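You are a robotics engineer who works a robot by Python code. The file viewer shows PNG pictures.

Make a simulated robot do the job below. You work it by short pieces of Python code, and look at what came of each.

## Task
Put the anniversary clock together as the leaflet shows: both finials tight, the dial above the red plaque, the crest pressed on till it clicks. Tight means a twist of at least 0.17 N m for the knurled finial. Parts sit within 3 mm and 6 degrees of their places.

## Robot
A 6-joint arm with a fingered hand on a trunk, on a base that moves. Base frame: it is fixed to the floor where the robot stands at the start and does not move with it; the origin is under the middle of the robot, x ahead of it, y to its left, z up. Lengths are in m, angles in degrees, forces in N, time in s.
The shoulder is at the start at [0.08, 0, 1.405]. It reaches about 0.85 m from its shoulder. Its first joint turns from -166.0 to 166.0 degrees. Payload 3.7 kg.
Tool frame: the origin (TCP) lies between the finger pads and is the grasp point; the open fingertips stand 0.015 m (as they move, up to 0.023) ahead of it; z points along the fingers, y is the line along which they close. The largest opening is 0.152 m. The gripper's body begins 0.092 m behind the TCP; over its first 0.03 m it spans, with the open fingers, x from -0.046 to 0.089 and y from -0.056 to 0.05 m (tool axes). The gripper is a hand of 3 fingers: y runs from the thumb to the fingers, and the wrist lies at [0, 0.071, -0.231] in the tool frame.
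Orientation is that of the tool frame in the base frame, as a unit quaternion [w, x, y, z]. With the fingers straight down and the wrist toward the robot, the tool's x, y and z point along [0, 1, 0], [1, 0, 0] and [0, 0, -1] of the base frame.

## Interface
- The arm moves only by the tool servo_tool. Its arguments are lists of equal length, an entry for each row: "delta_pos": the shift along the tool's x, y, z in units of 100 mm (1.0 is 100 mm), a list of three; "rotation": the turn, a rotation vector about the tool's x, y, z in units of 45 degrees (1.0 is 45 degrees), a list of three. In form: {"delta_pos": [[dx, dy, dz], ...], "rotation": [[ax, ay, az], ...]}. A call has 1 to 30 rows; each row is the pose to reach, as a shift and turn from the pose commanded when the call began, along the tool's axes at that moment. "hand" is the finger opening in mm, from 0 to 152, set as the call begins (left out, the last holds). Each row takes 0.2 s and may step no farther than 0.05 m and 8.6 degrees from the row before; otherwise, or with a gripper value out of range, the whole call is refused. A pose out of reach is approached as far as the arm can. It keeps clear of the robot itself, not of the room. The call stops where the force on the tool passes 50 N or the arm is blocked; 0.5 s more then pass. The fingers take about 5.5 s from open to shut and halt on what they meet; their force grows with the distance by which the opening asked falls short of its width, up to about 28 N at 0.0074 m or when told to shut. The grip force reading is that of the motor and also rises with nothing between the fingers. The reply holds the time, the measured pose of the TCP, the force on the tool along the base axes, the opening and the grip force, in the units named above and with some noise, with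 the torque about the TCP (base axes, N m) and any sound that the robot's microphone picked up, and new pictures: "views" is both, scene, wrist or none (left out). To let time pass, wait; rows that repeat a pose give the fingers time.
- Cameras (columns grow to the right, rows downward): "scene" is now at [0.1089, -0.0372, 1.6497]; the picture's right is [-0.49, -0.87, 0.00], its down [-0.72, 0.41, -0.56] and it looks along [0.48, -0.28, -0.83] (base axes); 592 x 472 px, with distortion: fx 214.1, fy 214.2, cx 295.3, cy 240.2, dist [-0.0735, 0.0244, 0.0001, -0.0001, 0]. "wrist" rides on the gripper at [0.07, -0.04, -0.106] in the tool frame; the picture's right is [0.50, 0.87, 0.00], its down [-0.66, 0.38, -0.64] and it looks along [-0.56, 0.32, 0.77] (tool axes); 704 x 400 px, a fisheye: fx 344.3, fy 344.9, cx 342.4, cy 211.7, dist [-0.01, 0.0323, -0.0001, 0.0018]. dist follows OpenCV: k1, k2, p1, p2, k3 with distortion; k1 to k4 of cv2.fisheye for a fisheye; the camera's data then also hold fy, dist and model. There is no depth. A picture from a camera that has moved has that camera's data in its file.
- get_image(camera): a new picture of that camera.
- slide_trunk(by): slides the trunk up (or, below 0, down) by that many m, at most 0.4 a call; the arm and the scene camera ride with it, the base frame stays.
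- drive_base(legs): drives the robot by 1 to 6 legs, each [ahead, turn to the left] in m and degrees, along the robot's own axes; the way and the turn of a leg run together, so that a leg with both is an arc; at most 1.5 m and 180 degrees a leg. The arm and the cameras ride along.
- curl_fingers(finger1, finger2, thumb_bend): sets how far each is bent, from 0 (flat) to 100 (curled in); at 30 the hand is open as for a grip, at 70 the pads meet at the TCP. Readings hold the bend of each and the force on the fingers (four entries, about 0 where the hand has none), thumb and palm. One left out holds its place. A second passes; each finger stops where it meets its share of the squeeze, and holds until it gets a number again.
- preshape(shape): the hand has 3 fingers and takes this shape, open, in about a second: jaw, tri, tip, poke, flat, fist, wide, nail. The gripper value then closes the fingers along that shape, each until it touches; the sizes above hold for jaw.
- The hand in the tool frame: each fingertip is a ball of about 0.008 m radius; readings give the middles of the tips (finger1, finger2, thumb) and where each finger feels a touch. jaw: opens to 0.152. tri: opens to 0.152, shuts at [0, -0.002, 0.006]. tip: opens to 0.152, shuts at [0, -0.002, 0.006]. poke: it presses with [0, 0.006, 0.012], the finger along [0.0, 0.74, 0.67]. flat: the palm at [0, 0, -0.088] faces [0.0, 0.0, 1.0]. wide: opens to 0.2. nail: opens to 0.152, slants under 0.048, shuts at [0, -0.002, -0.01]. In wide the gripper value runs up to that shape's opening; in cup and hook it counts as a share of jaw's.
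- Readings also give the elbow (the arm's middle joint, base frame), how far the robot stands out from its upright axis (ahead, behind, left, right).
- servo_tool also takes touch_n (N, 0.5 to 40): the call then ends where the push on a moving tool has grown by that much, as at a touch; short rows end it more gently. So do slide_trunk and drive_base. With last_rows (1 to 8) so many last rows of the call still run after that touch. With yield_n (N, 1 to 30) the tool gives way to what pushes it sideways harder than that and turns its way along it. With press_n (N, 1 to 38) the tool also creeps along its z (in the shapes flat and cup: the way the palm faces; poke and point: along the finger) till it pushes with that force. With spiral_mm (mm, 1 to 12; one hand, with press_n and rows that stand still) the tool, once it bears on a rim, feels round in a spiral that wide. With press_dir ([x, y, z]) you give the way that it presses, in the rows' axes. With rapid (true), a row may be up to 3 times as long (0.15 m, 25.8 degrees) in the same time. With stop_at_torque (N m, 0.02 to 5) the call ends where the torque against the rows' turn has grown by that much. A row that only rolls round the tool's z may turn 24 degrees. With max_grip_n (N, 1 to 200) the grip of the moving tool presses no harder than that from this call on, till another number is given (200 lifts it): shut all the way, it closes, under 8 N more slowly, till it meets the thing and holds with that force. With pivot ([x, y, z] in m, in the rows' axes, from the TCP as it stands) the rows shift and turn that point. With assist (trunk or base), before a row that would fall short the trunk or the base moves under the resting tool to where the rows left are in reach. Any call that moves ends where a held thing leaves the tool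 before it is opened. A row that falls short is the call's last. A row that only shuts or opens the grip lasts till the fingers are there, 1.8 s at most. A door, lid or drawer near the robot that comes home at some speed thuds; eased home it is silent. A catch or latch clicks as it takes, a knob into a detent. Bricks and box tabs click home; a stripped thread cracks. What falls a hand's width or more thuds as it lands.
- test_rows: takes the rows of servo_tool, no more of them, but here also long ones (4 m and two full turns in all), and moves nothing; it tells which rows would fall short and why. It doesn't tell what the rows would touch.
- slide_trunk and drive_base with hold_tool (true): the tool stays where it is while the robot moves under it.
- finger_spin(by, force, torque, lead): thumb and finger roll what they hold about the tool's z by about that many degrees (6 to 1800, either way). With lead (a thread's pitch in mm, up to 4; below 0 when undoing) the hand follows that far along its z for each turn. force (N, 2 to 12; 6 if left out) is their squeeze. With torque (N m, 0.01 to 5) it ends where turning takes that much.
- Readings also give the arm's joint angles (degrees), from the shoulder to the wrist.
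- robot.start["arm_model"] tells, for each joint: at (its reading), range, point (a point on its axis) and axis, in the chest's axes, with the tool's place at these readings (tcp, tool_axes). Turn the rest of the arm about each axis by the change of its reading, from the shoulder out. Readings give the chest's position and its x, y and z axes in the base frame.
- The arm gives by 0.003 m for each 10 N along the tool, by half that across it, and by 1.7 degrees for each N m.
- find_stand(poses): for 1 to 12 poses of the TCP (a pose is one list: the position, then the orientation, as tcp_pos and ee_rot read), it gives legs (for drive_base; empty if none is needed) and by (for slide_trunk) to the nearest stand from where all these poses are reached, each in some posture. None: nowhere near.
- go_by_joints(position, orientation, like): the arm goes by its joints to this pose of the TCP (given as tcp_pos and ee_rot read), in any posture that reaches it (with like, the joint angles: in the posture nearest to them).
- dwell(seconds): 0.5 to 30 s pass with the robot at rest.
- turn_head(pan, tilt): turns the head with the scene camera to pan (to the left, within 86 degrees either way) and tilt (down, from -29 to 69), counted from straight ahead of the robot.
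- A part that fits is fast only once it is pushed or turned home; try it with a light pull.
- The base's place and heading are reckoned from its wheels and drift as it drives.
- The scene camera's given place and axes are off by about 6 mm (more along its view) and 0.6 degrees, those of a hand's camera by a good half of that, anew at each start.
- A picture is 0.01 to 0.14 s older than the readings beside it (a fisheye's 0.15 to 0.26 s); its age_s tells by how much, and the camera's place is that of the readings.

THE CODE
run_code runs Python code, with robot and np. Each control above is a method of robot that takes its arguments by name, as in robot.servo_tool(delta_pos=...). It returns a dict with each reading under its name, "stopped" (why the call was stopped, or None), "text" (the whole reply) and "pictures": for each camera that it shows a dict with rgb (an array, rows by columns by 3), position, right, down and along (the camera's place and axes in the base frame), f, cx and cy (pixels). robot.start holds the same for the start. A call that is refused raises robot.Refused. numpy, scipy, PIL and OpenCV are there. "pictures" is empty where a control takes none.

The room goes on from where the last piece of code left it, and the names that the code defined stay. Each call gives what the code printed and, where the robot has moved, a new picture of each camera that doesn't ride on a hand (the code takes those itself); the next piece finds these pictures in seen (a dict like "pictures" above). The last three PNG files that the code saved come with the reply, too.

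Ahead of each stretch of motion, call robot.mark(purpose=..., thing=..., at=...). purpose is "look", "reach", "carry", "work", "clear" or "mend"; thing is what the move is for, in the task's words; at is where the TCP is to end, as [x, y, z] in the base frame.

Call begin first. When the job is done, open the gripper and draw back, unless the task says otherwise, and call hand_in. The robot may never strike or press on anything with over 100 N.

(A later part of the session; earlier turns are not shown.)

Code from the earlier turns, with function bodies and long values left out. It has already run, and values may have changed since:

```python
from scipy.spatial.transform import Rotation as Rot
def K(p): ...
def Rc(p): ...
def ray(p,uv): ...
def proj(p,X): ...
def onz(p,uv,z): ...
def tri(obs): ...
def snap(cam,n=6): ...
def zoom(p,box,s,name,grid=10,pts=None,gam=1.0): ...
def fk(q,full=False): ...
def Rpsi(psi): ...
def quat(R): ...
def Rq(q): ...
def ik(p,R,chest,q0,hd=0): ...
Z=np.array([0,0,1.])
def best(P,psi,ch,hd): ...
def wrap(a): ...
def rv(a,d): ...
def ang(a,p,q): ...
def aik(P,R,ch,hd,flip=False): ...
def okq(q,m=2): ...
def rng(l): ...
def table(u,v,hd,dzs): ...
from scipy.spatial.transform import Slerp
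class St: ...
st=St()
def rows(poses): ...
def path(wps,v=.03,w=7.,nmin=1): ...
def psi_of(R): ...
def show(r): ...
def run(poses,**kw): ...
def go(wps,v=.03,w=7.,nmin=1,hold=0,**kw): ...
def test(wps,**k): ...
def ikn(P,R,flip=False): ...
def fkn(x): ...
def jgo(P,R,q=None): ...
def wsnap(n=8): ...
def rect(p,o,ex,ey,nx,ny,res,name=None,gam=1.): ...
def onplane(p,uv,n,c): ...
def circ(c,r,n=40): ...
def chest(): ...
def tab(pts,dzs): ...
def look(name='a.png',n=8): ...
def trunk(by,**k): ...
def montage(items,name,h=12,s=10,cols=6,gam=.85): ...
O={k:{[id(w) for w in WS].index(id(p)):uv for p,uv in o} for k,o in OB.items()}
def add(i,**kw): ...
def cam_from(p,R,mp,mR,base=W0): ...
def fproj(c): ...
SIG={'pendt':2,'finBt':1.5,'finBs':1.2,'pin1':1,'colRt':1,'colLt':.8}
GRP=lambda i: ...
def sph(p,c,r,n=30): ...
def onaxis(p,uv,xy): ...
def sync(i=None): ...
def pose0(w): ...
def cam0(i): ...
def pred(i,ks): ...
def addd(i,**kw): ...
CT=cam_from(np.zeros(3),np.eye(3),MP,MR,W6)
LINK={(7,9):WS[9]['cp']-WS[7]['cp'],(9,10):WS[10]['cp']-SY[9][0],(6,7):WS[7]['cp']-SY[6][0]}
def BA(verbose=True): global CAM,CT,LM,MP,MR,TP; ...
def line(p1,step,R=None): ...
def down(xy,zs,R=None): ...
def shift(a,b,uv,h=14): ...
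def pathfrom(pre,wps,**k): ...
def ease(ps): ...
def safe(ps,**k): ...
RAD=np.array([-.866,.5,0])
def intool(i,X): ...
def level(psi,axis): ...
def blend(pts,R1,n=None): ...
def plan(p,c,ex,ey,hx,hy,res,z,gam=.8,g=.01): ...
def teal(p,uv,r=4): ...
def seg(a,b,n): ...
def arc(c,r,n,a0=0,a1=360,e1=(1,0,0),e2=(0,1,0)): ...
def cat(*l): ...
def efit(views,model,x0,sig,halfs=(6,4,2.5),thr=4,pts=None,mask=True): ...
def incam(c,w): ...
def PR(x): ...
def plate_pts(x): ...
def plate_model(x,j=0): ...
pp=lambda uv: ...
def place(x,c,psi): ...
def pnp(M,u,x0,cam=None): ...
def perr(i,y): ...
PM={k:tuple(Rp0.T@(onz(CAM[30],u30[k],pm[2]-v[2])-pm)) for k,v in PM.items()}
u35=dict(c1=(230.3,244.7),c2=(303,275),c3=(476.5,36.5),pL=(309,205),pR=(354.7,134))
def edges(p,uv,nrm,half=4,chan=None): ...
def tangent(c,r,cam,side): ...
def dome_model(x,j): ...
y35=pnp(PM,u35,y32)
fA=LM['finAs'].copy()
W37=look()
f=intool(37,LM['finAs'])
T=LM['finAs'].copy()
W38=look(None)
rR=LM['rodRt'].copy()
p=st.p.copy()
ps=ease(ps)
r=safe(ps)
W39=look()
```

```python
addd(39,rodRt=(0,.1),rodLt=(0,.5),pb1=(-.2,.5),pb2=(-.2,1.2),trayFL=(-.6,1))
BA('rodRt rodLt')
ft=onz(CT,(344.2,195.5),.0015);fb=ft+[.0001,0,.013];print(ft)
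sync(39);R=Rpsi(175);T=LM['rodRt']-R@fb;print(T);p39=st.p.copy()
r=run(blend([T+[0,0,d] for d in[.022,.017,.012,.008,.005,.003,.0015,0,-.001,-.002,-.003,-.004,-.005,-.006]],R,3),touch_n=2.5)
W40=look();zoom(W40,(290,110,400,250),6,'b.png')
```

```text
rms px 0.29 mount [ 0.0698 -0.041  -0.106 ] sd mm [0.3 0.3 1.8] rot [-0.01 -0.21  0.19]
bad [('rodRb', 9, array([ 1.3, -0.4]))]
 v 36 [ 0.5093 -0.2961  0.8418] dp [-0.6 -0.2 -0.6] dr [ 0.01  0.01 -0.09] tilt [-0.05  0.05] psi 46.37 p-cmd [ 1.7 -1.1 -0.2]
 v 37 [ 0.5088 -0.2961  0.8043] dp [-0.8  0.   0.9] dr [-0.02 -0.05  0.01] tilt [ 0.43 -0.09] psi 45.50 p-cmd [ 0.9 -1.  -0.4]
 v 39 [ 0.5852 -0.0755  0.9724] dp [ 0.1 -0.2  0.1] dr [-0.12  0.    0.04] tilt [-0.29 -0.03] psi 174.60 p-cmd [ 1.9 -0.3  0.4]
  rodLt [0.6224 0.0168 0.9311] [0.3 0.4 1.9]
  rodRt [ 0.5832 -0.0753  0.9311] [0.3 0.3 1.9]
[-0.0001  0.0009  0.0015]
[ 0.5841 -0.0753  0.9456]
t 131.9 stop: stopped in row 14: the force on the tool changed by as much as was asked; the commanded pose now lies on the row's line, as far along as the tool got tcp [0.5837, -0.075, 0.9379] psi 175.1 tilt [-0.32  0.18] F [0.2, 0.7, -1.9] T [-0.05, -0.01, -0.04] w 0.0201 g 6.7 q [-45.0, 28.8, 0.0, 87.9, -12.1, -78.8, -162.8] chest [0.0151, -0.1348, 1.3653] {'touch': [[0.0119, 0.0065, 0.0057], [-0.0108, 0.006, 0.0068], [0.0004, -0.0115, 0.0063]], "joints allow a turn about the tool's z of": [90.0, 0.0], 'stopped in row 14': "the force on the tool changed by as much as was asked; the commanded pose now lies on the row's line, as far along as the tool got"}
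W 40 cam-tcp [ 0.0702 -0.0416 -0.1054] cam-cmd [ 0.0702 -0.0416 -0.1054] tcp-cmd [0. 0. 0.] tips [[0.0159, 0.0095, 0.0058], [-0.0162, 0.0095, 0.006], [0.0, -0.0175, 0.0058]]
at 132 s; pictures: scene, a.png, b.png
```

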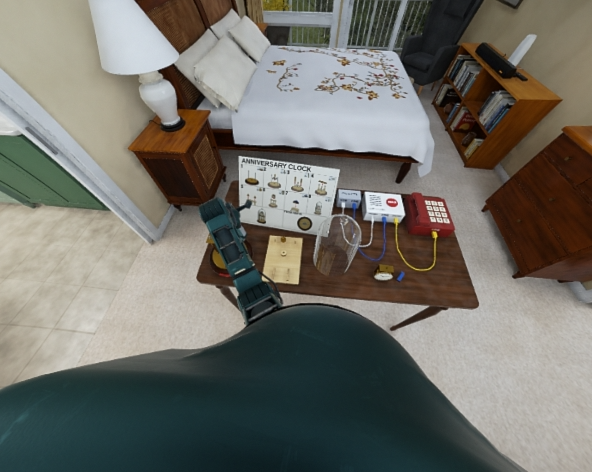

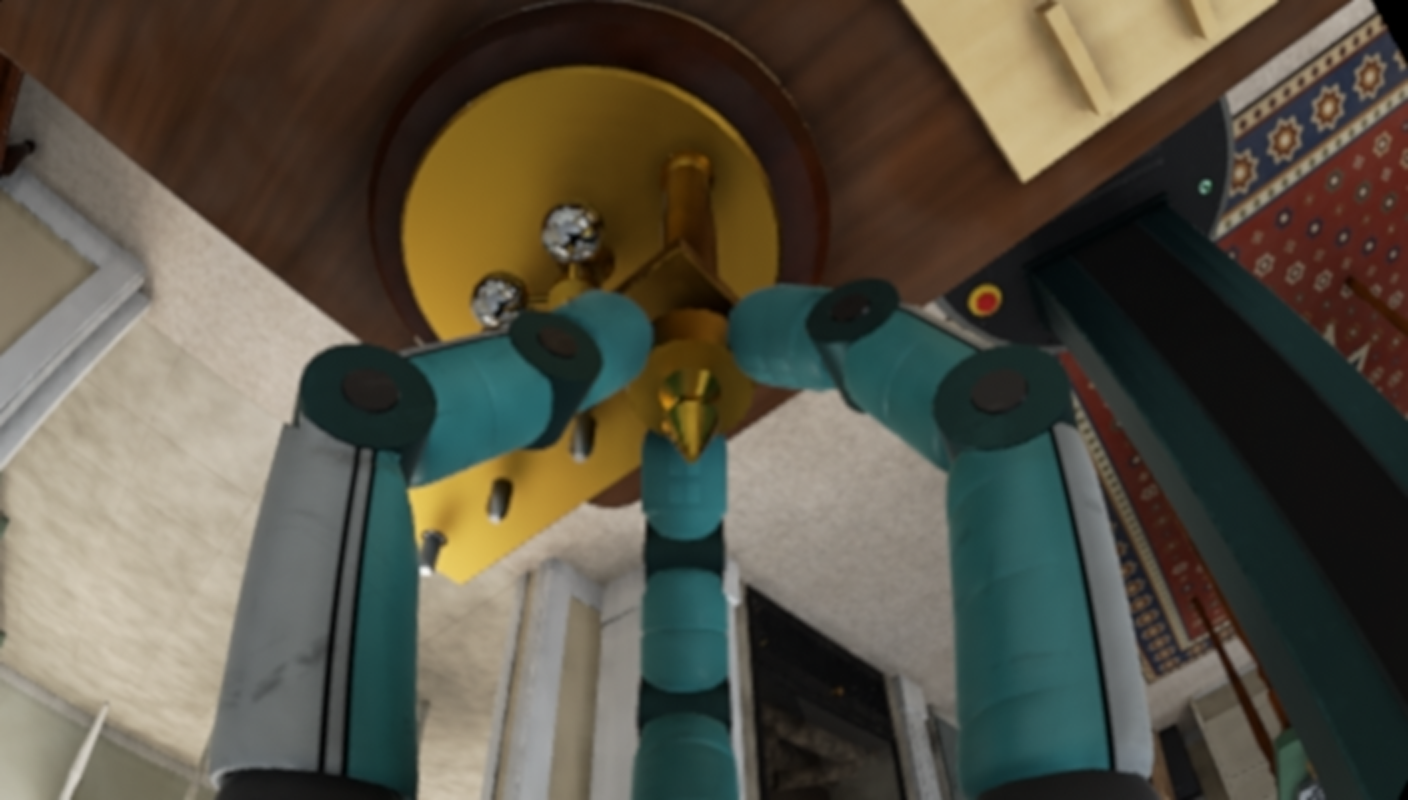

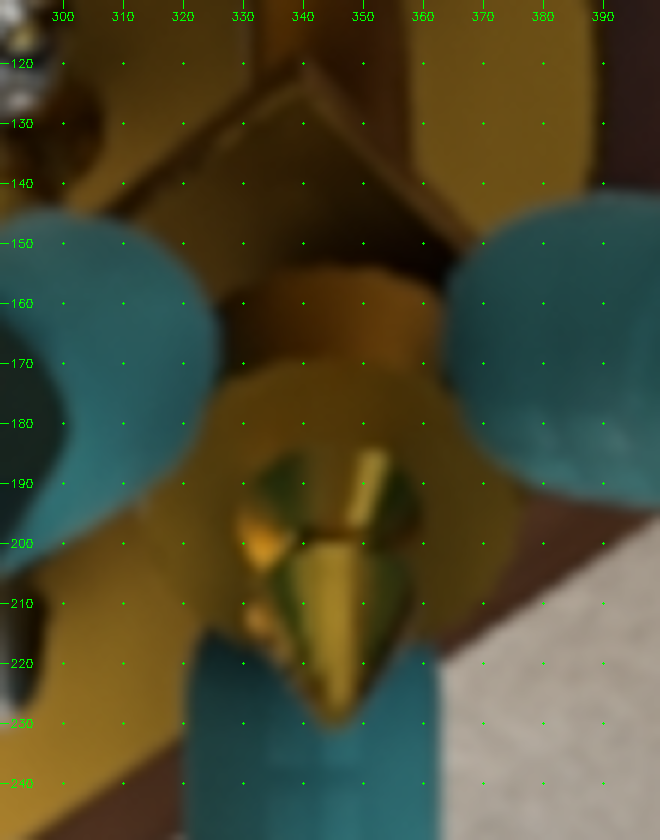

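```python
print(r['text'][-300:])
robot.mark(purpose='work',thing='finial',at=[rR[0],rR[1],.934])
r=robot.finger_spin(by=360,force=6,torque=.2,lead=1.2);st.r=r;show(r);print(r['text'])
W41=look();zoom(W41,(290,110,400,250),6,'b.png')
```

```text
ion: [0.0151, -0.1348, 1.3653]
chest axes: [[0.8568, -0.5157, -0.0001], [0.5157, 0.8568, -0.0003], [0.0002, 0.0003, 1.0]]
head pan, tilt: [14.9, 58.1]
stopped in row 14: the force on the tool changed by as much as was asked; the commanded pose now lies on the row's line, as far along as the tool got
t 174.6 stop: None tcp [0.5843, -0.0747, 0.9366] psi 114.4 tilt [1.01 0.22] F [0.6, -0.4, 0.0] T [-0.02, -0.03, 0.01] w 0.0271 g 0.1 q [-50.5, 37.6, 0.0, 70.8, -40.7, -100.2, -105.0] chest [0.0149, -0.1351, 1.3653] {'mean force': [0.1, -0.22, 0.21], 'fingers rolled': 360.0, 'strokes': 8}
time_s: 174.6
tcp_pos: [0.5843, -0.0747, 0.9366]
ee_rot: [0.009, -0.211, 0.977, 0.0]
contact_force: [0.6, -0.4, 0.0]
mean force: [0.1, -0.22, 0.21]
torque: [-0.02, -0.03, 0.01]
gripper_width: 0.0271
gripper_force: 0.1
shape: tip
bend: [63.0, 62.0, 63.0]
finger forces: [0.0, 0.1, 0.0, 0.0, 0.1, 0.0]
fingertips: [[0.0193, 0.0112, 0.0062], [-0.0198, 0.0114, 0.0057], [-0.0003, -0.023, 0.0069]]
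joint angles: [-50.5, 37.6, 0.0, 70.8, -40.7, -100.2, -105.0]
elbow: [0.3048, -0.0984, 1.1173]
trunk travel left (down, up): [-0.726, 0.114]
robot x, y, heading: [0.0163, -0.1345, -30.7]
stands out: [0.516, 0.268, 0.443, 0.304]
chest position: [0.0149, -0.1351, 1.3653]
chest axes: [[0.8568, -0.5157, 0.0], [0.5157, 0.8568, -0.0001], [0.0001, 0.0001, 1.0]]
head pan, tilt: [14.9, 58.1]
fingers rolled: 360.0
strokes: 8
W 41 cam-tcp [ 0.0709 -0.0407 -0.1048] cam-cmd [ 0.0701  0.0437 -0.1023] tcp-cmd [ 0.0006  0.0003 -0.0013] tips [[0.0193, 0.0112, 0.0062], [-0.0198, 0.0114, 0.0057], [-0.0003, -0.023, 0.0069]]
at 175 s; pictures: scene, a.png, b.png
```

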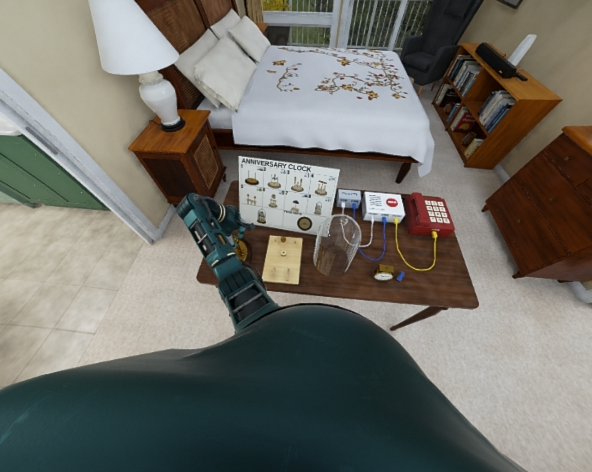

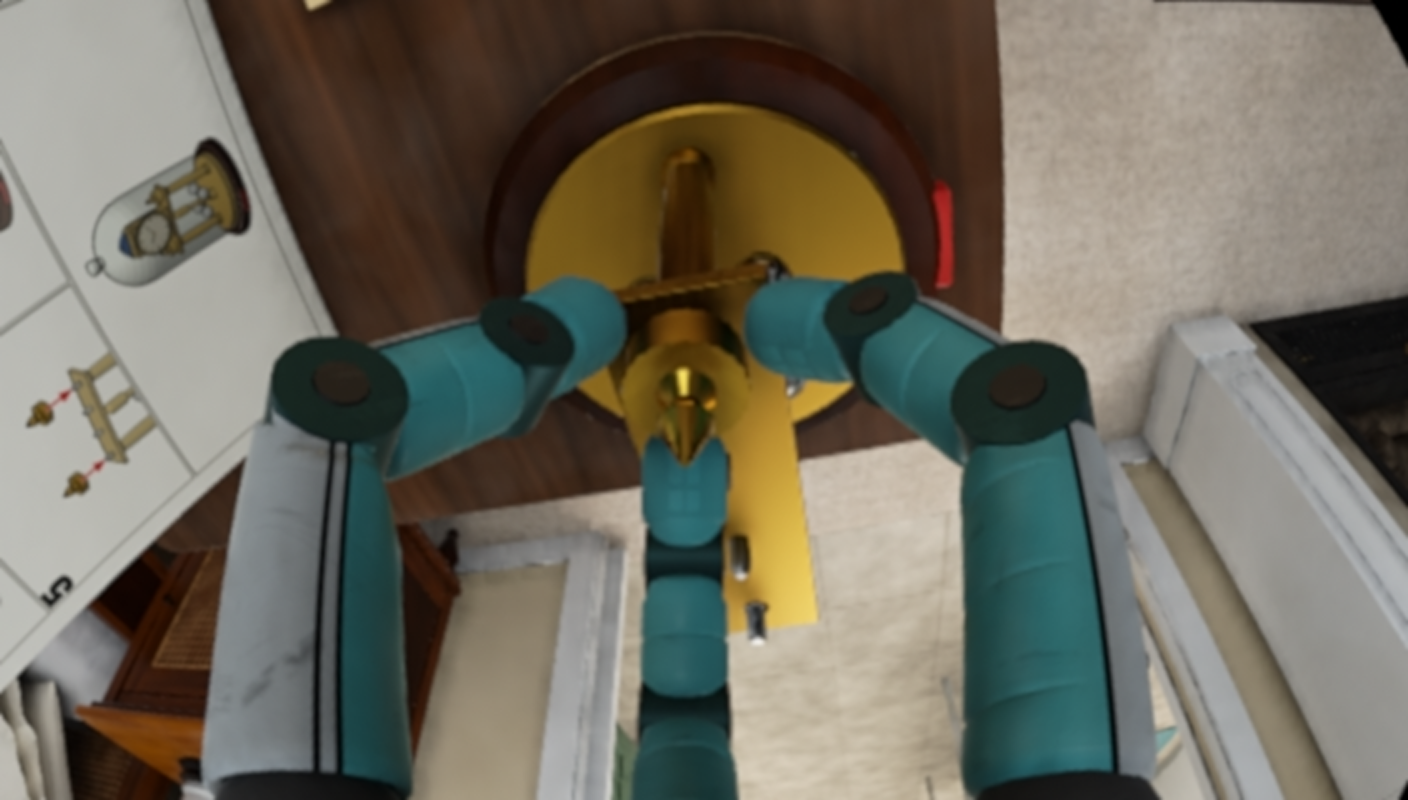

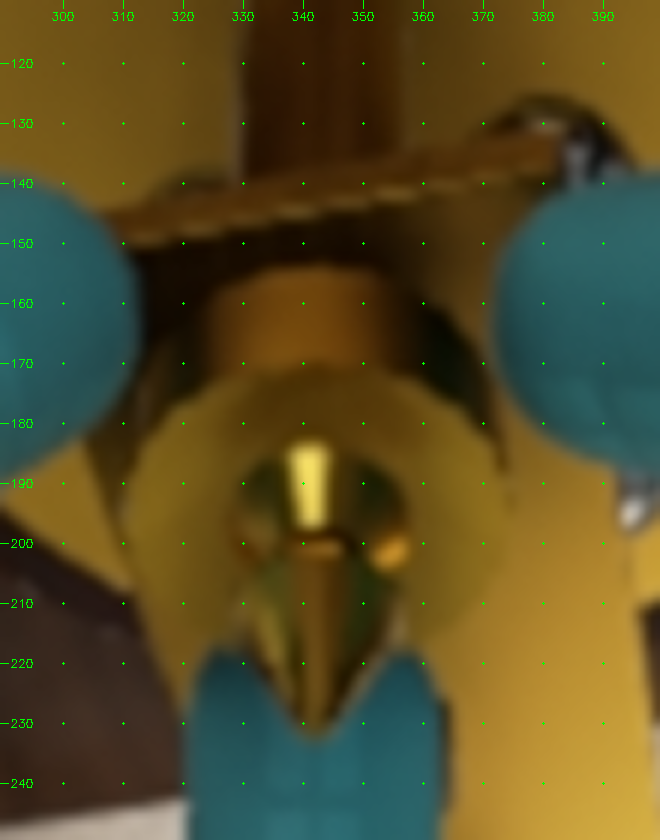

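```python
st.p=np.array(r['tcp_pos']);st.R=Rq(r['ee_rot'])
for k in('c1','c2','c3','pL','pR'):
    O['P'+k]={35:u35[k]};t,Rp=PR(y35);LM['P'+k]=TP[35][0]+TP[35][1]@(t+Rp@np.array(PM[k]))
montage(pred(39,'Pc2')+pred(40,'rodLt PpL PpR Pc2 pb1 pb2 trayFL')+pred(41,'rodLt PpL Pc2 trayBL'),'c.png',h=17,s=7,cols=6)
print(onplane(CT,(263,162),[1,0,0],.009))
```

```text
[ 0.009  -0.0343 -0.0145]
at 175 s; pictures: c.png
```

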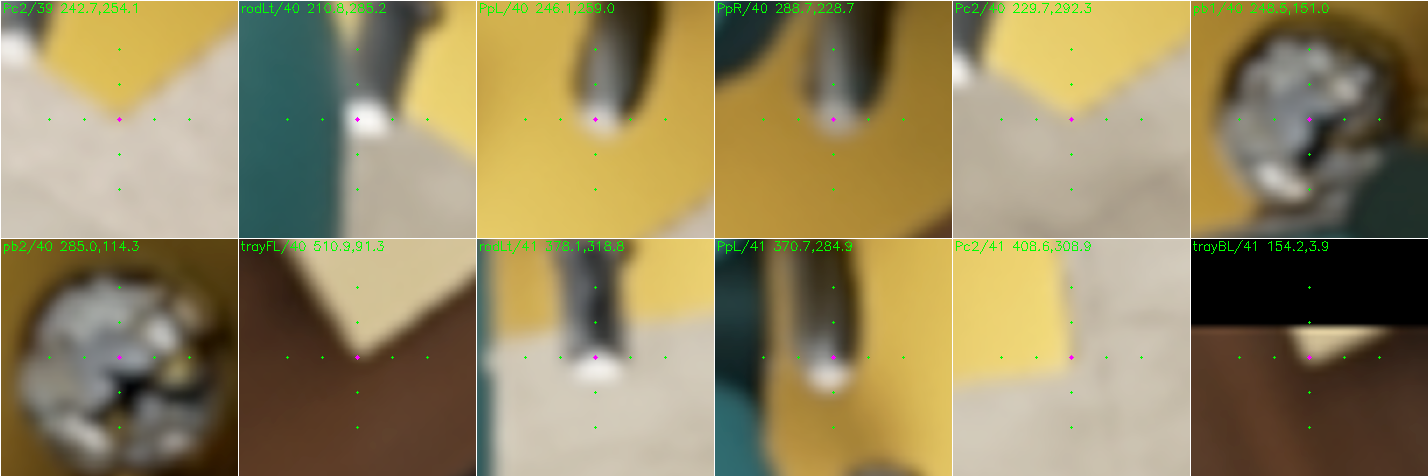

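```python
addd(39,Pc2=(-.2,1));addd(40,rodLt=(1.4,0),PpL=(.9,0),PpR=(.5,.3),Pc2=(.3,.6),pb1=(.5,-.1),pb2=(.2,1.5),trayFL=(.3,.6));addd(41,rodLt=(.3,1.8),PpL=(-.8,2.7),Pc2=(0,2.1),trayBL=(-.2,1.4))
add(41,fR1=(342,231.5));SIG.update(PpL=.6,PpR=.6,Pc2=.6)
BA('rodLt rodRt PpL PpR')
rR=LM['rodRt']
def finz(i,tip,edge,rod):
    c=CAM[i];a=onaxis(c,tip,rod)[0];b=onaxis(c,edge,rod-TP[i][1]@RAD*.012)[0];print(i,'tip',a,'top face',b[2].round(4))
finz(37,(344,225),(344,164.5),LM['finAs']);finz(40,(345.3,230),(345,168.8),rR);finz(41,(342,232),(342,170),rR)
```

```text
rms px 0.28 mount [ 0.0698 -0.041  -0.1061] sd mm [0.3 0.3 1.9] rot [-0.02 -0.21  0.19]
bad [('rodRb', 9, array([ 1.3, -0.4]))]
 v 39 [ 0.5851 -0.0754  0.9723] dp [ 0.1 -0.1  0.1] dr [-0.11  0.01  0.03] tilt [-0.31 -0.03] psi 174.60 p-cmd [ 1.9 -0.2  0.3]
 v 40 [ 0.5843 -0.0753  0.9382] dp [ 0.5 -0.2  0.3] dr [-0.01 -0.01 -0.  ] tilt [-0.31  0.14] psi 174.99 p-cmd [ 0.6 -0.3  0.3]
 v 41 [ 0.5835 -0.0751  0.9355] dp [-0.3 -0.6 -0.7] dr [-0.03  0.03 -0.04] tilt [1.   0.17] psi 114.33 p-cmd [-0.2 -0.1 -2.4]
  rodLt [0.6224 0.0168 0.9312] [0.3 0.3 1.9]
  rodRt [ 0.5833 -0.0753  0.9312] [0.3 0.3 1.9]
  PpL [ 0.6088 -0.0144  0.9308] [0.4 0.7 2. ]
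  PpR [ 0.596  -0.0438  0.931 ] [0.4 0.6 2.1]
37 tip [ 0.5078 -0.2954  0.8217] top face 0.8017
40 tip [ 0.5833 -0.0753  0.9564] top face 0.936
41 tip [ 0.5833 -0.0753  0.9555] top face 0.9353
at 175 s; pictures: none, as the robot has not moved
```

```python
sync(41)
tab([('R',[rR[0],rR[1],.936]),('L',[.6224,.0168,.936])],[0.02,0,-.02,-.04,-.06])
def turn(P,psi1,step=16):
    p0=psi_of(st.R)%360;n=int(np.ceil(abs(psi1-p0)/step))+1;k=np.ones(n);k[0]=k[-1]=.5;t=np.cumsum(k)/k.sum()
    sl=Slerp([0,1],Rot.from_matrix([st.R,Rpsi(psi1)]))
    return [(st.p+(np.array(P)-st.p)*x,sl(min(x,1)).as_matrix()) for x in t]
P=np.array([rR[0],rR[1],.9362])
r=safe(turn(P,182,8),hand=30)
W42=look(None)
print(robot.test_rows(**rows([(st.p,st.R)]+turn(P,90,14)))['text'])
zoom(W42,(290,110,400,250),6,'b.png')
```

```text
R [(0.02, [[64, 180], [200, 318]]), (0, [[80, 180], [202, 302]]), (-0.02, [[90, 180], [202, 292]]), (-0.04, [[96, 180], [202, 286]]), (-0.06, [[102, 180], [202, 280]])]
L [(0.02, [[126, 190], [208, 272]]), (0, [[120, 190], [208, 278]]), (-0.02, [[114, 190], [208, 284]]), (-0.04, [[110, 188], [210, 288]]), (-0.06, [[106, 188], [210, 292]])]
t 177.0 stop: None tcp [0.5826, -0.0752, 0.9367] psi -178.1 tilt [ 0.17 -0.32] F [0.3, 0.2, 0.1] T [0.01, -0.01, 0.0] w 0.0272 g 0.0 q [-44.2, 27.9, 0.0, 89.1, -7.5, -77.4, -170.0] chest [0.0149, -0.1351, 1.3653] {"joints allow a turn about the tool's z of": [100.0, 0.0]}
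W 42 cam-tcp [ 0.0695 -0.0409 -0.1053] cam-cmd [ 0.0688 -0.0399 -0.1063] tcp-cmd [-0.0007  0.0001  0.0005] tips [[0.0193, 0.0112, 0.0062], [-0.0198, 0.0114, 0.0057], [-0.0003, -0.023, 0.0069]]
every row is in reach
fingertips at the last pose, as now bent (base frame): [[0.564, -0.064, 0.93], [0.603, -0.064, 0.931], [0.583, -0.098, 0.929]]
at 177 s; pictures: scene, b.png
```

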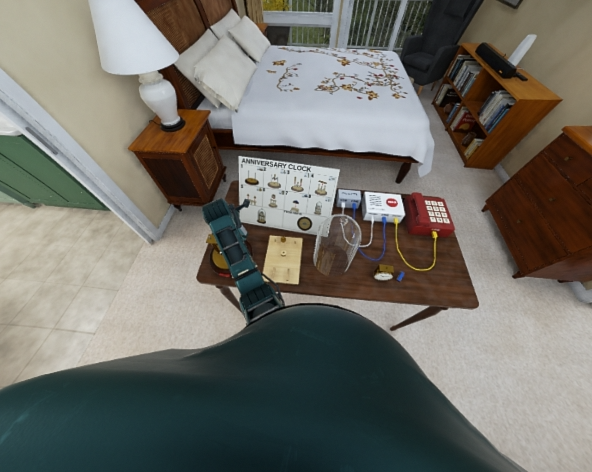

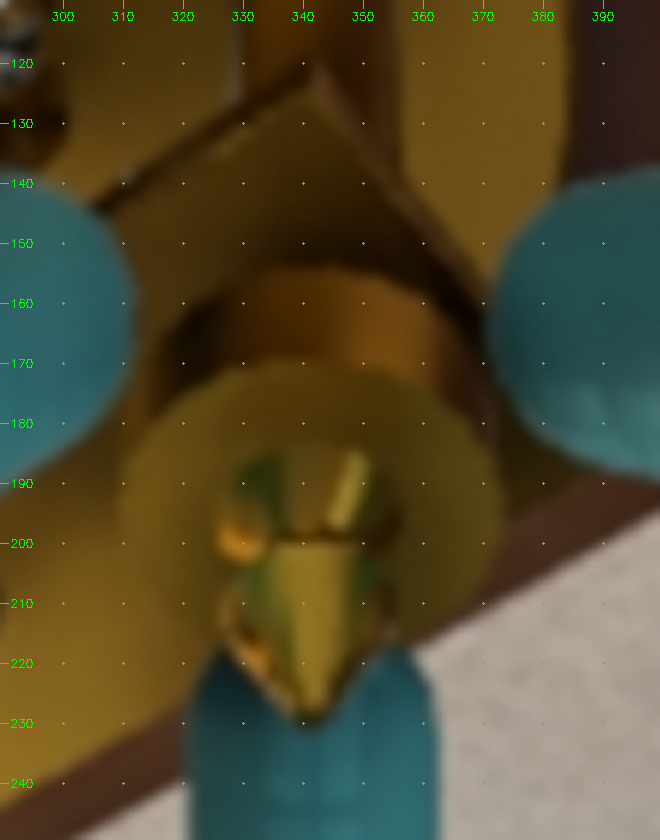

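```python
G=np.array([0,.0007,0])
def turn(P,psi1,step=12):
    p0=psi_of(st.R)%360;n=int(np.ceil(abs(psi1-p0)/step))+1;k=np.ones(n);k[0]=k[-1]=.5;t=np.cumsum(k)/k.sum()
    sl=Slerp([0,1],Rot.from_matrix([st.R,Rpsi(psi1)]));c=st.p+st.R@G;o=[]
    for x in t:
        R=sl(min(x,1)).as_matrix();o.append((c+(np.array(P)-c)*x-R@G,R))
    return o
def roll(psi1,step=12):
    p0=psi_of(st.R)%360;n=int(np.ceil(abs(psi1-p0)/step))+1;k=np.ones(n);k[0]=k[-1]=.5;t=np.cumsum(k)/k.sum()
    return [(st.p.copy(),st.R@rv(Z,(p0-psi1)*x)) for x in t]
Pc=P+[.0006,-.0004,0]
ps=[(st.p.copy(),st.R)]+[(Pc,R) for p,R in roll(92)]
try:
    r=run(ps,hand=0,max_grip_n=8,stop_at_torque=.15);print(r['finger forces'])
    W43=look(None);zoom(W43,(200,60,500,340),3,'b.png')
except robot.Refused as e: print(e)
```

```text
t 180.0 stop: None tcp [0.5828, -0.0736, 0.9366] psi 92.2 tilt [ 0.24 -0.34] F [0.2, 0.9, 0.4] T [0.0, 0.02, 0.02] w 0.0194 g 7.9 q [-50.2, 44.1, 0.0, 58.4, -41.3, -110.4, -85.0] chest [0.0149, -0.1348, 1.3652] {'touch': [[0.0103, 0.0074, 0.0064], [-0.0116, 0.0067, 0.006], [-0.0001, -0.0122, 0.0062]], "joints allow a turn about the tool's z of": [10.0, -90.0]}
[7.4, 7.2, 0.0, 0.0, 7.8, 0.1]
W 43 cam-tcp [ 0.07   -0.0427 -0.1055] cam-cmd [ 0.0713 -0.0401 -0.1059] tcp-cmd [-0.0011  0.0021  0.0004] tips [[0.016, 0.0097, 0.0056], [-0.016, 0.0092, 0.0061], [0.0002, -0.0181, 0.0057]]
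at 180 s; pictures: scene, b.png
```

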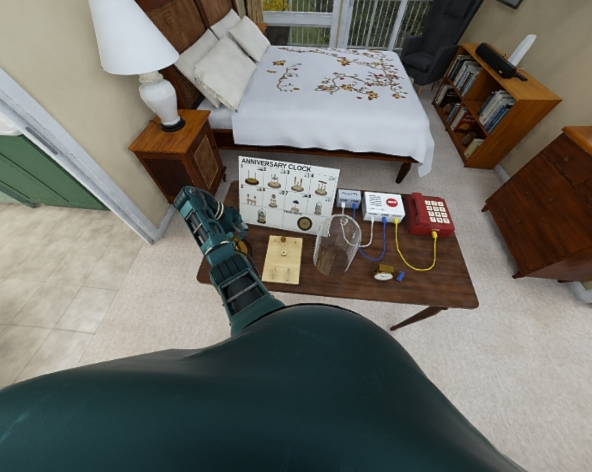

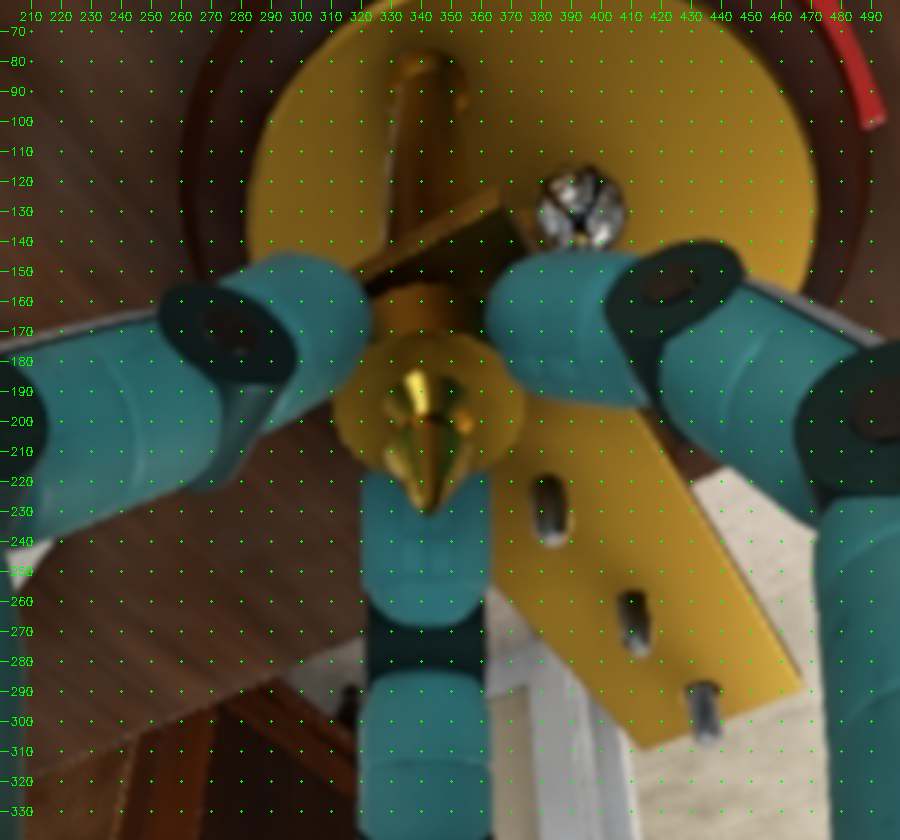

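```python
import io,contextlib
def quiet(f,*a,**k):
    with contextlib.redirect_stdout(io.StringIO()): return f(*a,**k)
def brief(r,tag=''):print(tag,'t',r['time_s'],'psi %.1f'%(psi_of(Rq(r['ee_rot']))%360),r['tcp_pos'],'F',r['contact_force'],'T',r['torque'],'w',r['gripper_width'],'g',r['gripper_force'],r['stopped'] or '',{k:r[k] for k in r if 'sound' in k or 'heard' in k} or '')
def back(z,psi,op=29):
    p=st.p.copy();ro=roll(psi,15)
    return quiet(run,[(p,st.R)]+[(p+(np.array([Pc[0],Pc[1],z])-p)*(i+1)/len(ro),R) for i,(_,R) in enumerate(ro)],hand=op)
def fwd(psi,tq=.12,grip=8,step=12):
    p=st.p.copy();r=quiet(run,[(p,st.R)]+roll(psi,step),hand=0,max_grip_n=grip,stop_at_torque=tq)
    if r['stopped']: st.p=p;st.R=Rpsi(psi_of(Rq(r['ee_rot'])))
    return r
for k in range(8):
    r=back(.9361-.00008*k,182);brief(r,'back')
    if r['stopped']:break
    r=fwd(92);brief(r,'turn')
    if r['stopped'] or np.linalg.norm(r['contact_force'])>5:break
W44=look(None);zoom(W44,(200,60,500,340),3,'b.png')
print([shift(W43,W44,uv,12) for uv in[(342,222),(383,230),(411,268),(434,297),(462,286),(393,130)]])
```

```text
back t 182.8 psi 182.3 [0.5833, -0.0753, 0.9367] F [-0.3, 0.6, 0.5] T [-0.01, -0.04, 0.01] w 0.0278 g 0.0  
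turn t 185.8 psi 91.8 [0.5828, -0.0756, 0.9362] F [-0.3, 0.0, -0.4] T [-0.01, 0.02, 0.02] w 0.0202 g 5.4  
back t 188.6 psi 181.8 [0.5833, -0.0752, 0.9366] F [-0.3, -0.6, -0.9] T [0.0, 0.0, -0.04] w 0.0273 g 0.1  
turn t 191.6 psi 91.9 [0.5829, -0.0756, 0.9363] F [-0.3, 1.1, 0.0] T [0.0, 0.05, 0.02] w 0.0192 g 6.0  
back t 194.6 psi 182.4 [0.5832, -0.0754, 0.9362] F [0.0, 0.6, 0.0] T [0.04, 0.01, -0.01] w 0.0281 g 0.1  
turn t 197.6 psi 91.9 [0.5837, -0.0757, 0.9347] F [-0.7, 0.6, 0.5] T [0.04, 0.01, 0.0] w 0.0205 g 5.7  
back t 200.5 psi 182.3 [0.5841, -0.0754, 0.9351] F [1.0, 0.3, 1.1] T [0.0, 0.0, 0.0] w 0.0272 g 0.1  
turn t 203.5 psi 92.1 [0.5837, -0.0757, 0.9351] F [-0.6, -0.3, 0.1] T [-0.01, 0.02, 0.0] w 0.0178 g 6.2  
back t 206.4 psi 182.1 [0.5836, -0.0755, 0.9351] F [-0.7, 0.2, 0.2] T [0.0, 0.03, 0.01] w 0.0279 g 0.0  
turn t 209.4 psi 92.1 [0.5831, -0.0758, 0.9347] F [-0.6, 0.7, 0.9] T [-0.01, 0.0, 0.02] w 0.0209 g 8.3  
back t 212.0 psi 181.9 [0.5839, -0.075, 0.9352] F [0.3, 0.3, 0.4] T [-0.01, 0.01, 0.0] w 0.0285 g 0.1  
turn t 215.1 psi 91.8 [0.5836, -0.0758, 0.9359] F [0.8, 0.1, 0.1] T [-0.06, 0.0, -0.01] w 0.021 g 5.6  
back t 217.7 psi 182.1 [0.5836, -0.075, 0.9352] F [-0.2, 0.5, -0.4] T [-0.01, -0.01, 0.0] w 0.0295 g 0.0  
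turn t 220.7 psi 91.9 [0.5837, -0.0745, 0.9353] F [-0.6, -0.7, 0.3] T [0.01, 0.02, 0.04] w 0.0216 g 8.3  
back t 223.3 psi 182.1 [0.5841, -0.0746, 0.9363] F [0.0, -0.5, 0.5] T [-0.01, 0.01, 0.01] w 0.0285 g 0.1  
turn t 226.4 psi 92.2 [0.5843, -0.0755, 0.9351] F [-0.2, 1.3, -0.5] T [0.04, 0.02, 0.02] w 0.0215 g 7.6  
W 44 cam-tcp [ 0.0709 -0.0397 -0.105 ] cam-cmd [ 0.0705 -0.0398 -0.1045] tcp-cmd [ 0.0004  0.0002 -0.0004] tips [[0.0154, 0.0086, 0.0064], [-0.0161, 0.0096, 0.0055], [-0.0005, -0.0184, 0.0052]]
[(array([ 0.25, -1.88]), 0.92), (array([2.7 , 0.53]), 0.969), (array([ 3.57, -0.4 ]), 0.966), (array([ 4.43, -0.62]), 0.973), (array([0.94, 0.85]), 0.817), (array([ 0.27, -0.54]), 0.947)]
at 226 s; pictures: scene, b.png
```

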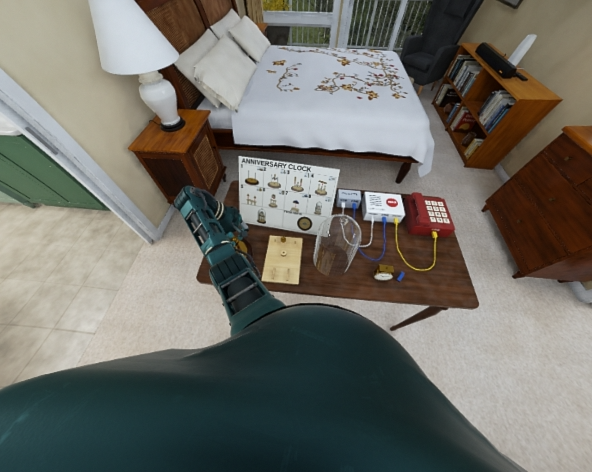

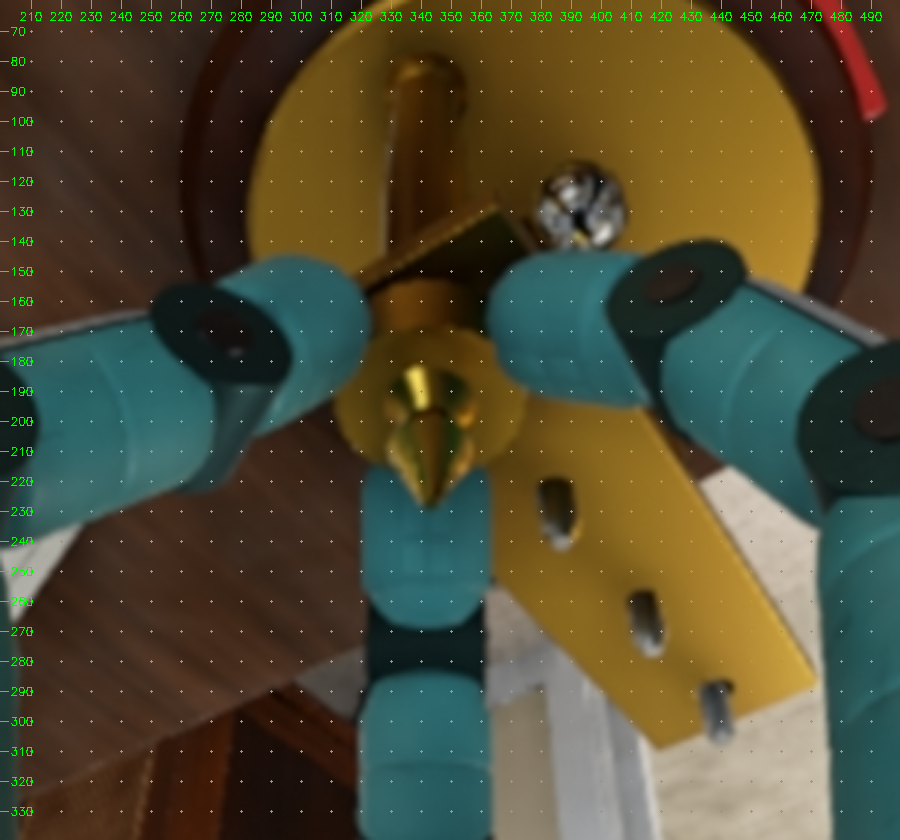

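```python
for k in range(14):
    r=back(max(.9355-.00006*k,.935),182);brief(r,'back')
    if r['stopped']:break
    r=fwd(92);brief(r,'turn')
    if r['stopped'] or np.linalg.norm(r['contact_force'])>5 or abs(r['torque'][2])>.09:break
print(r['text'])
W45=look()
```

```text
back t 229.2 psi 182.1 [0.5846, -0.075, 0.9351] F [0.4, 0.2, 0.3] T [0.0, 0.0, -0.03] w 0.0281 g 0.0  
turn t 232.2 psi 91.7 [0.5843, -0.0755, 0.9349] F [-2.2, 0.2, 0.3] T [0.01, 0.07, 0.04] w 0.0212 g 6.1  
back t 234.8 psi 182.1 [0.5855, -0.0749, 0.9368] F [-1.9, 0.0, -0.1] T [-0.03, 0.02, 0.0] w 0.029 g 0.0  
turn t 237.9 psi 91.8 [0.5831, -0.0761, 0.9353] F [-1.0, -0.6, 0.2] T [0.06, 0.0, 0.05] w 0.0229 g 5.7  
back t 240.3 psi 181.8 [0.584, -0.0746, 0.9355] F [-0.5, -0.3, 0.4] T [0.01, 0.0, 0.02] w 0.0291 g 0.1  
turn t 243.3 psi 91.8 [0.584, -0.0751, 0.9362] F [-1.4, 0.6, -0.8] T [0.01, 0.05, 0.04] w 0.0204 g 6.2  
back t 246.1 psi 181.9 [0.584, -0.0745, 0.9369] F [0.0, -0.7, -0.8] T [-0.01, 0.01, -0.02] w 0.028 g 0.1  
turn t 249.5 psi 92.5 [0.5823, -0.0757, 0.935] F [-0.2, 0.7, 0.7] T [0.01, 0.01, 0.14] w 0.0202 g 8.2 stopped in row 10: the torque grew by the amount asked; the commanded pose is now the measured one 
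time_s: 249.5
tcp_pos: [0.5823, -0.0757, 0.935]
ee_rot: [0.003, -0.022, 1.0, 0.001]
contact_force: [-0.2, 0.7, 0.7]
torque: [0.01, 0.01, 0.14]
gripper_width: 0.0202
gripper_force: 8.2
shape: tip
bend: [65.0, 64.0, 65.0]
finger forces: [8.1, 7.5, 0.1, 0.0, 7.0, 0.0]
fingertips: [[0.0163, 0.009, 0.0072], [-0.0171, 0.0099, 0.0059], [-0.0003, -0.0177, 0.0061]]
touch: [[0.0093, 0.0075, 0.0075], [-0.0119, 0.0062, 0.0057], [-0.0002, -0.0122, 0.0061]]
joint angles: [-50.1, 43.7, 0.0, 58.9, -41.0, -110.1, -85.3]
elbow: [0.332, -0.092, 1.1415]
joints allow a turn about the tool's z of: [10.0, -90.0]
trunk travel left (down, up): [-0.726, 0.114]
robot x, y, heading: [0.0163, -0.1345, -30.7]
stands out: [0.507, 0.268, 0.464, 0.304]
chest position: [0.0149, -0.1351, 1.3653]
chest axes: [[0.8567, -0.5158, 0.0], [0.5158, 0.8567, 0.0], [0.0001, 0.0, 1.0]]
head pan, tilt: [14.9, 58.1]
stopped in row 10: the torque grew by the amount asked; the commanded pose is now the measured one
W 45 cam-tcp [ 0.0697 -0.041  -0.1054] cam-cmd [ 0.0719 -0.0412 -0.1046] tcp-cmd [-0.0016 -0.     -0.0003] tips [[0.0163, 0.009, 0.0072], [-0.0171, 0.0099, 0.0059], [-0.0003, -0.0177, 0.0061]]
at 250 s; pictures: scene, a.png
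```

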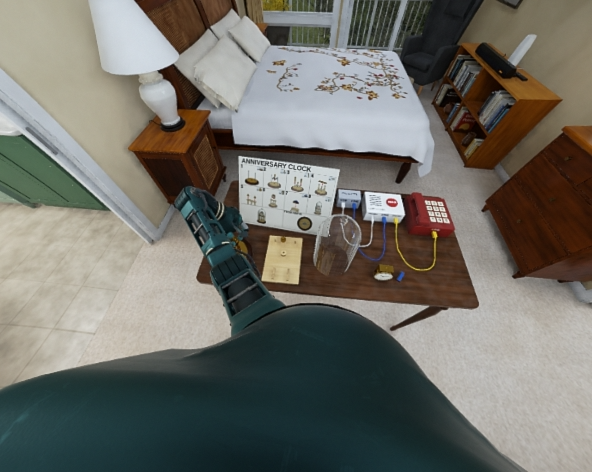

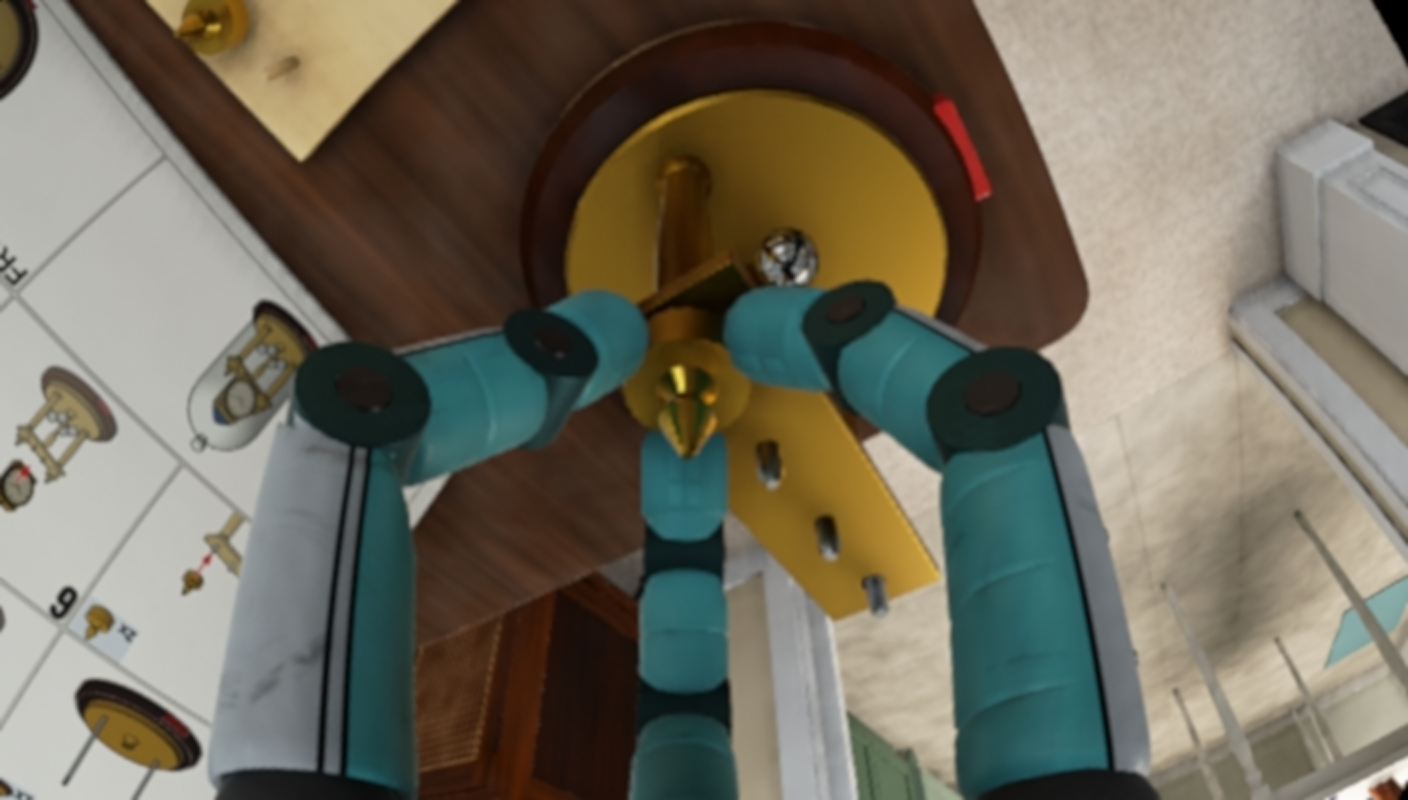

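```python
montage(pred(45,'rodLt PpL PpR Pc1 Pc2 trayBL pb3'),'c.png',h=17,s=6,cols=7)
zoom(W45,(295,115,405,250),8,'b.png',gam=.55)
```

```text
Traceback (most recent call last):
  File "code75", line 2, in <module>
    montage(pred(45,'rodLt PpL PpR Pc1 Pc2 trayBL pb3'),'c.png',h=17,s=6,cols=7)
            ~~~~^^^^^^^^^^^^^^^^^^^^^^^^^^^^^^^^^^^^^^^
  File "code26", line 6, in pred
    def pred(i,ks): return [('%s/%d'%(k,i),WS[i],proj(cam0(i),LM[k]).round(1)) for k in ks.split()]
                                                              ~~^^^
KeyError: 'Pc1'
at 250 s; pictures: none, as the robot has not moved
```

```python
add(45,Pc1=(416,310))
montage(pred(45,'rodLt PpL PpR Pc2 trayBL pb3')+[('c1',W45,O['Pc1'][45])],'c.png',h=17,s=6,cols=7)
zoom(W45,(295,115,405,250),8,'b.png',gam=.55)
```

```text
at 250 s; pictures: c.png, b.png
```

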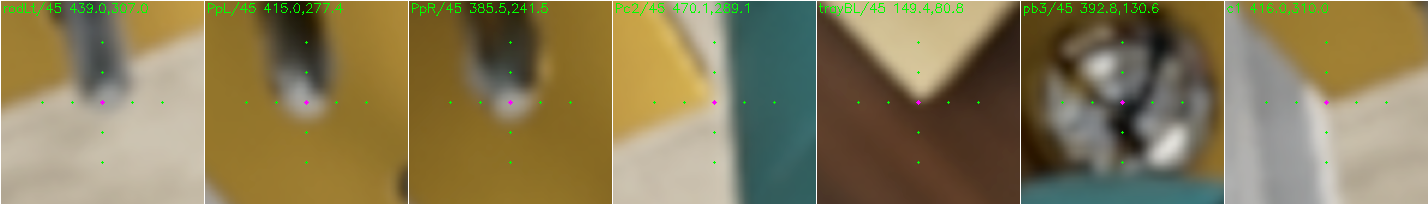

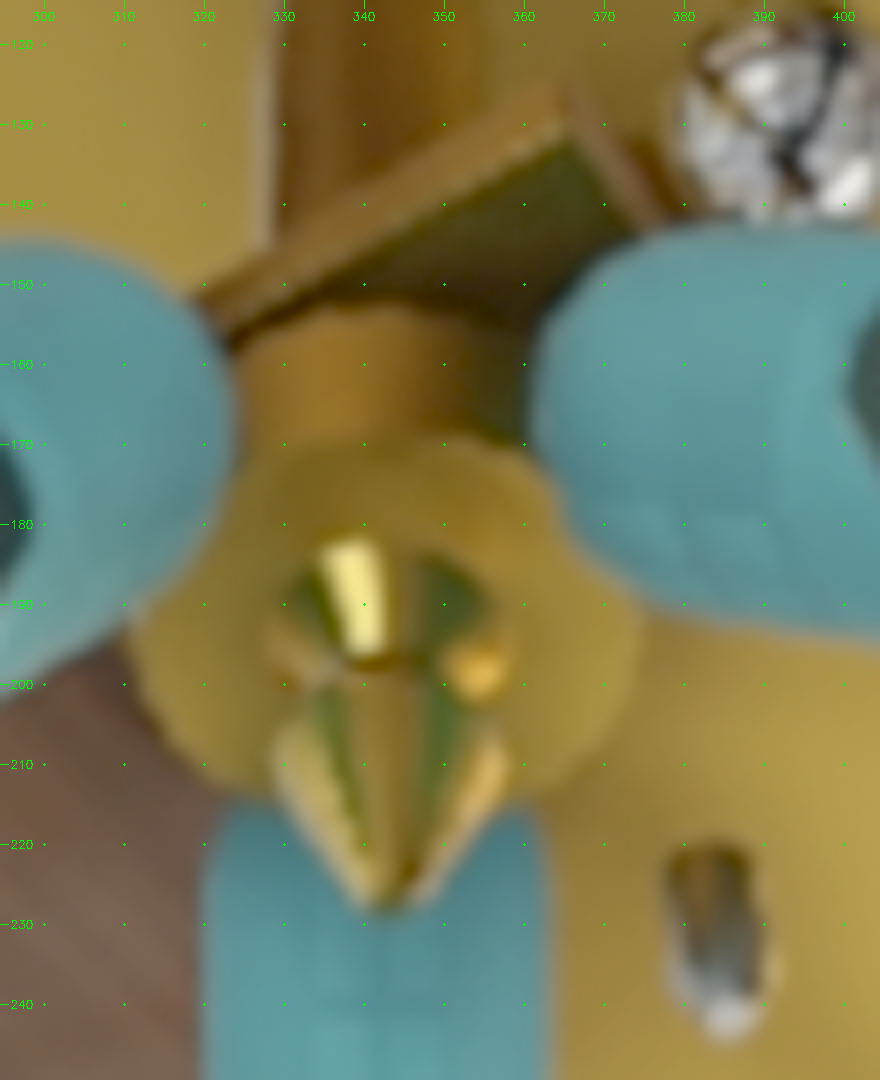

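```python
addd(45,rodLt=(0,0),PpL=(-.1,-.3),PpR=(.3,.2),Pc2=(-.3,-.3),trayBL=(.7,.5),pb3=(1,-.5))
p=st.p.copy()
r=run([(p,st.R)]+roll(83,1.5)+[roll(83)[-1]],hand=0,max_grip_n=14,stop_at_torque=.12);print(r['text'])
W46=look(None);zoom(W46,(200,60,500,340),3,'b.png')
```

```text
t 251.6 stop: None tcp [0.5821, -0.0754, 0.9349] psi 83.0 tilt [0.01 0.11] F [-0.3, 0.5, -0.4] T [0.02, 0.03, 0.14] w 0.0206 g 13.6 q [-49.7, 46.5, 0.0, 53.2, -39.3, -113.8, -76.2] chest [0.0152, -0.1349, 1.3653] {'touch': [[0.0109, 0.0064, 0.006], [-0.011, 0.0067, 0.0047], [-0.0019, -0.011, 0.0042]], "joints allow a turn about the tool's z of": [0.0, -100.0]}
time_s: 251.6
tcp_pos: [0.5821, -0.0754, 0.9349]
ee_rot: [0.0, 0.061, 0.998, 0.001]
contact_force: [-0.3, 0.5, -0.4]
torque: [0.02, 0.03, 0.14]
gripper_width: 0.0206
gripper_force: 13.6
shape: tip
bend: [65.0, 65.0, 65.0]
finger forces: [12.0, 11.4, 0.1, 0.0, 11.6, 0.1]
fingertips: [[0.0145, 0.0094, 0.0065], [-0.0157, 0.0092, 0.005], [0.0, -0.017, 0.0056]]
touch: [[0.0109, 0.0064, 0.006], [-0.011, 0.0067, 0.0047], [-0.0019, -0.011, 0.0042]]
joint angles: [-49.7, 46.5, 0.0, 53.2, -39.3, -113.8, -76.2]
elbow: [0.3398, -0.0898, 1.1568]
joints allow a turn about the tool's z of: [0.0, -100.0]
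trunk travel left (down, up): [-0.726, 0.114]
robot x, y, heading: [0.0163, -0.1345, -30.7]
stands out: [0.508, 0.268, 0.471, 0.304]
chest position: [0.0152, -0.1349, 1.3653]
chest axes: [[0.8568, -0.5157, -0.0002], [0.5157, 0.8568, -0.0003], [0.0004, 0.0002, 1.0]]
head pan, tilt: [14.9, 58.1]
W 46 cam-tcp [ 0.0685 -0.04   -0.1046] cam-cmd [ 0.0703 -0.0402 -0.1041] tcp-cmd [-0.0018  0.0003 -0.0004] tips [[0.0145, 0.0094, 0.0065], [-0.0157, 0.0092, 0.005], [0.0, -0.017, 0.0056]]
at 252 s; pictures: scene, b.png
```

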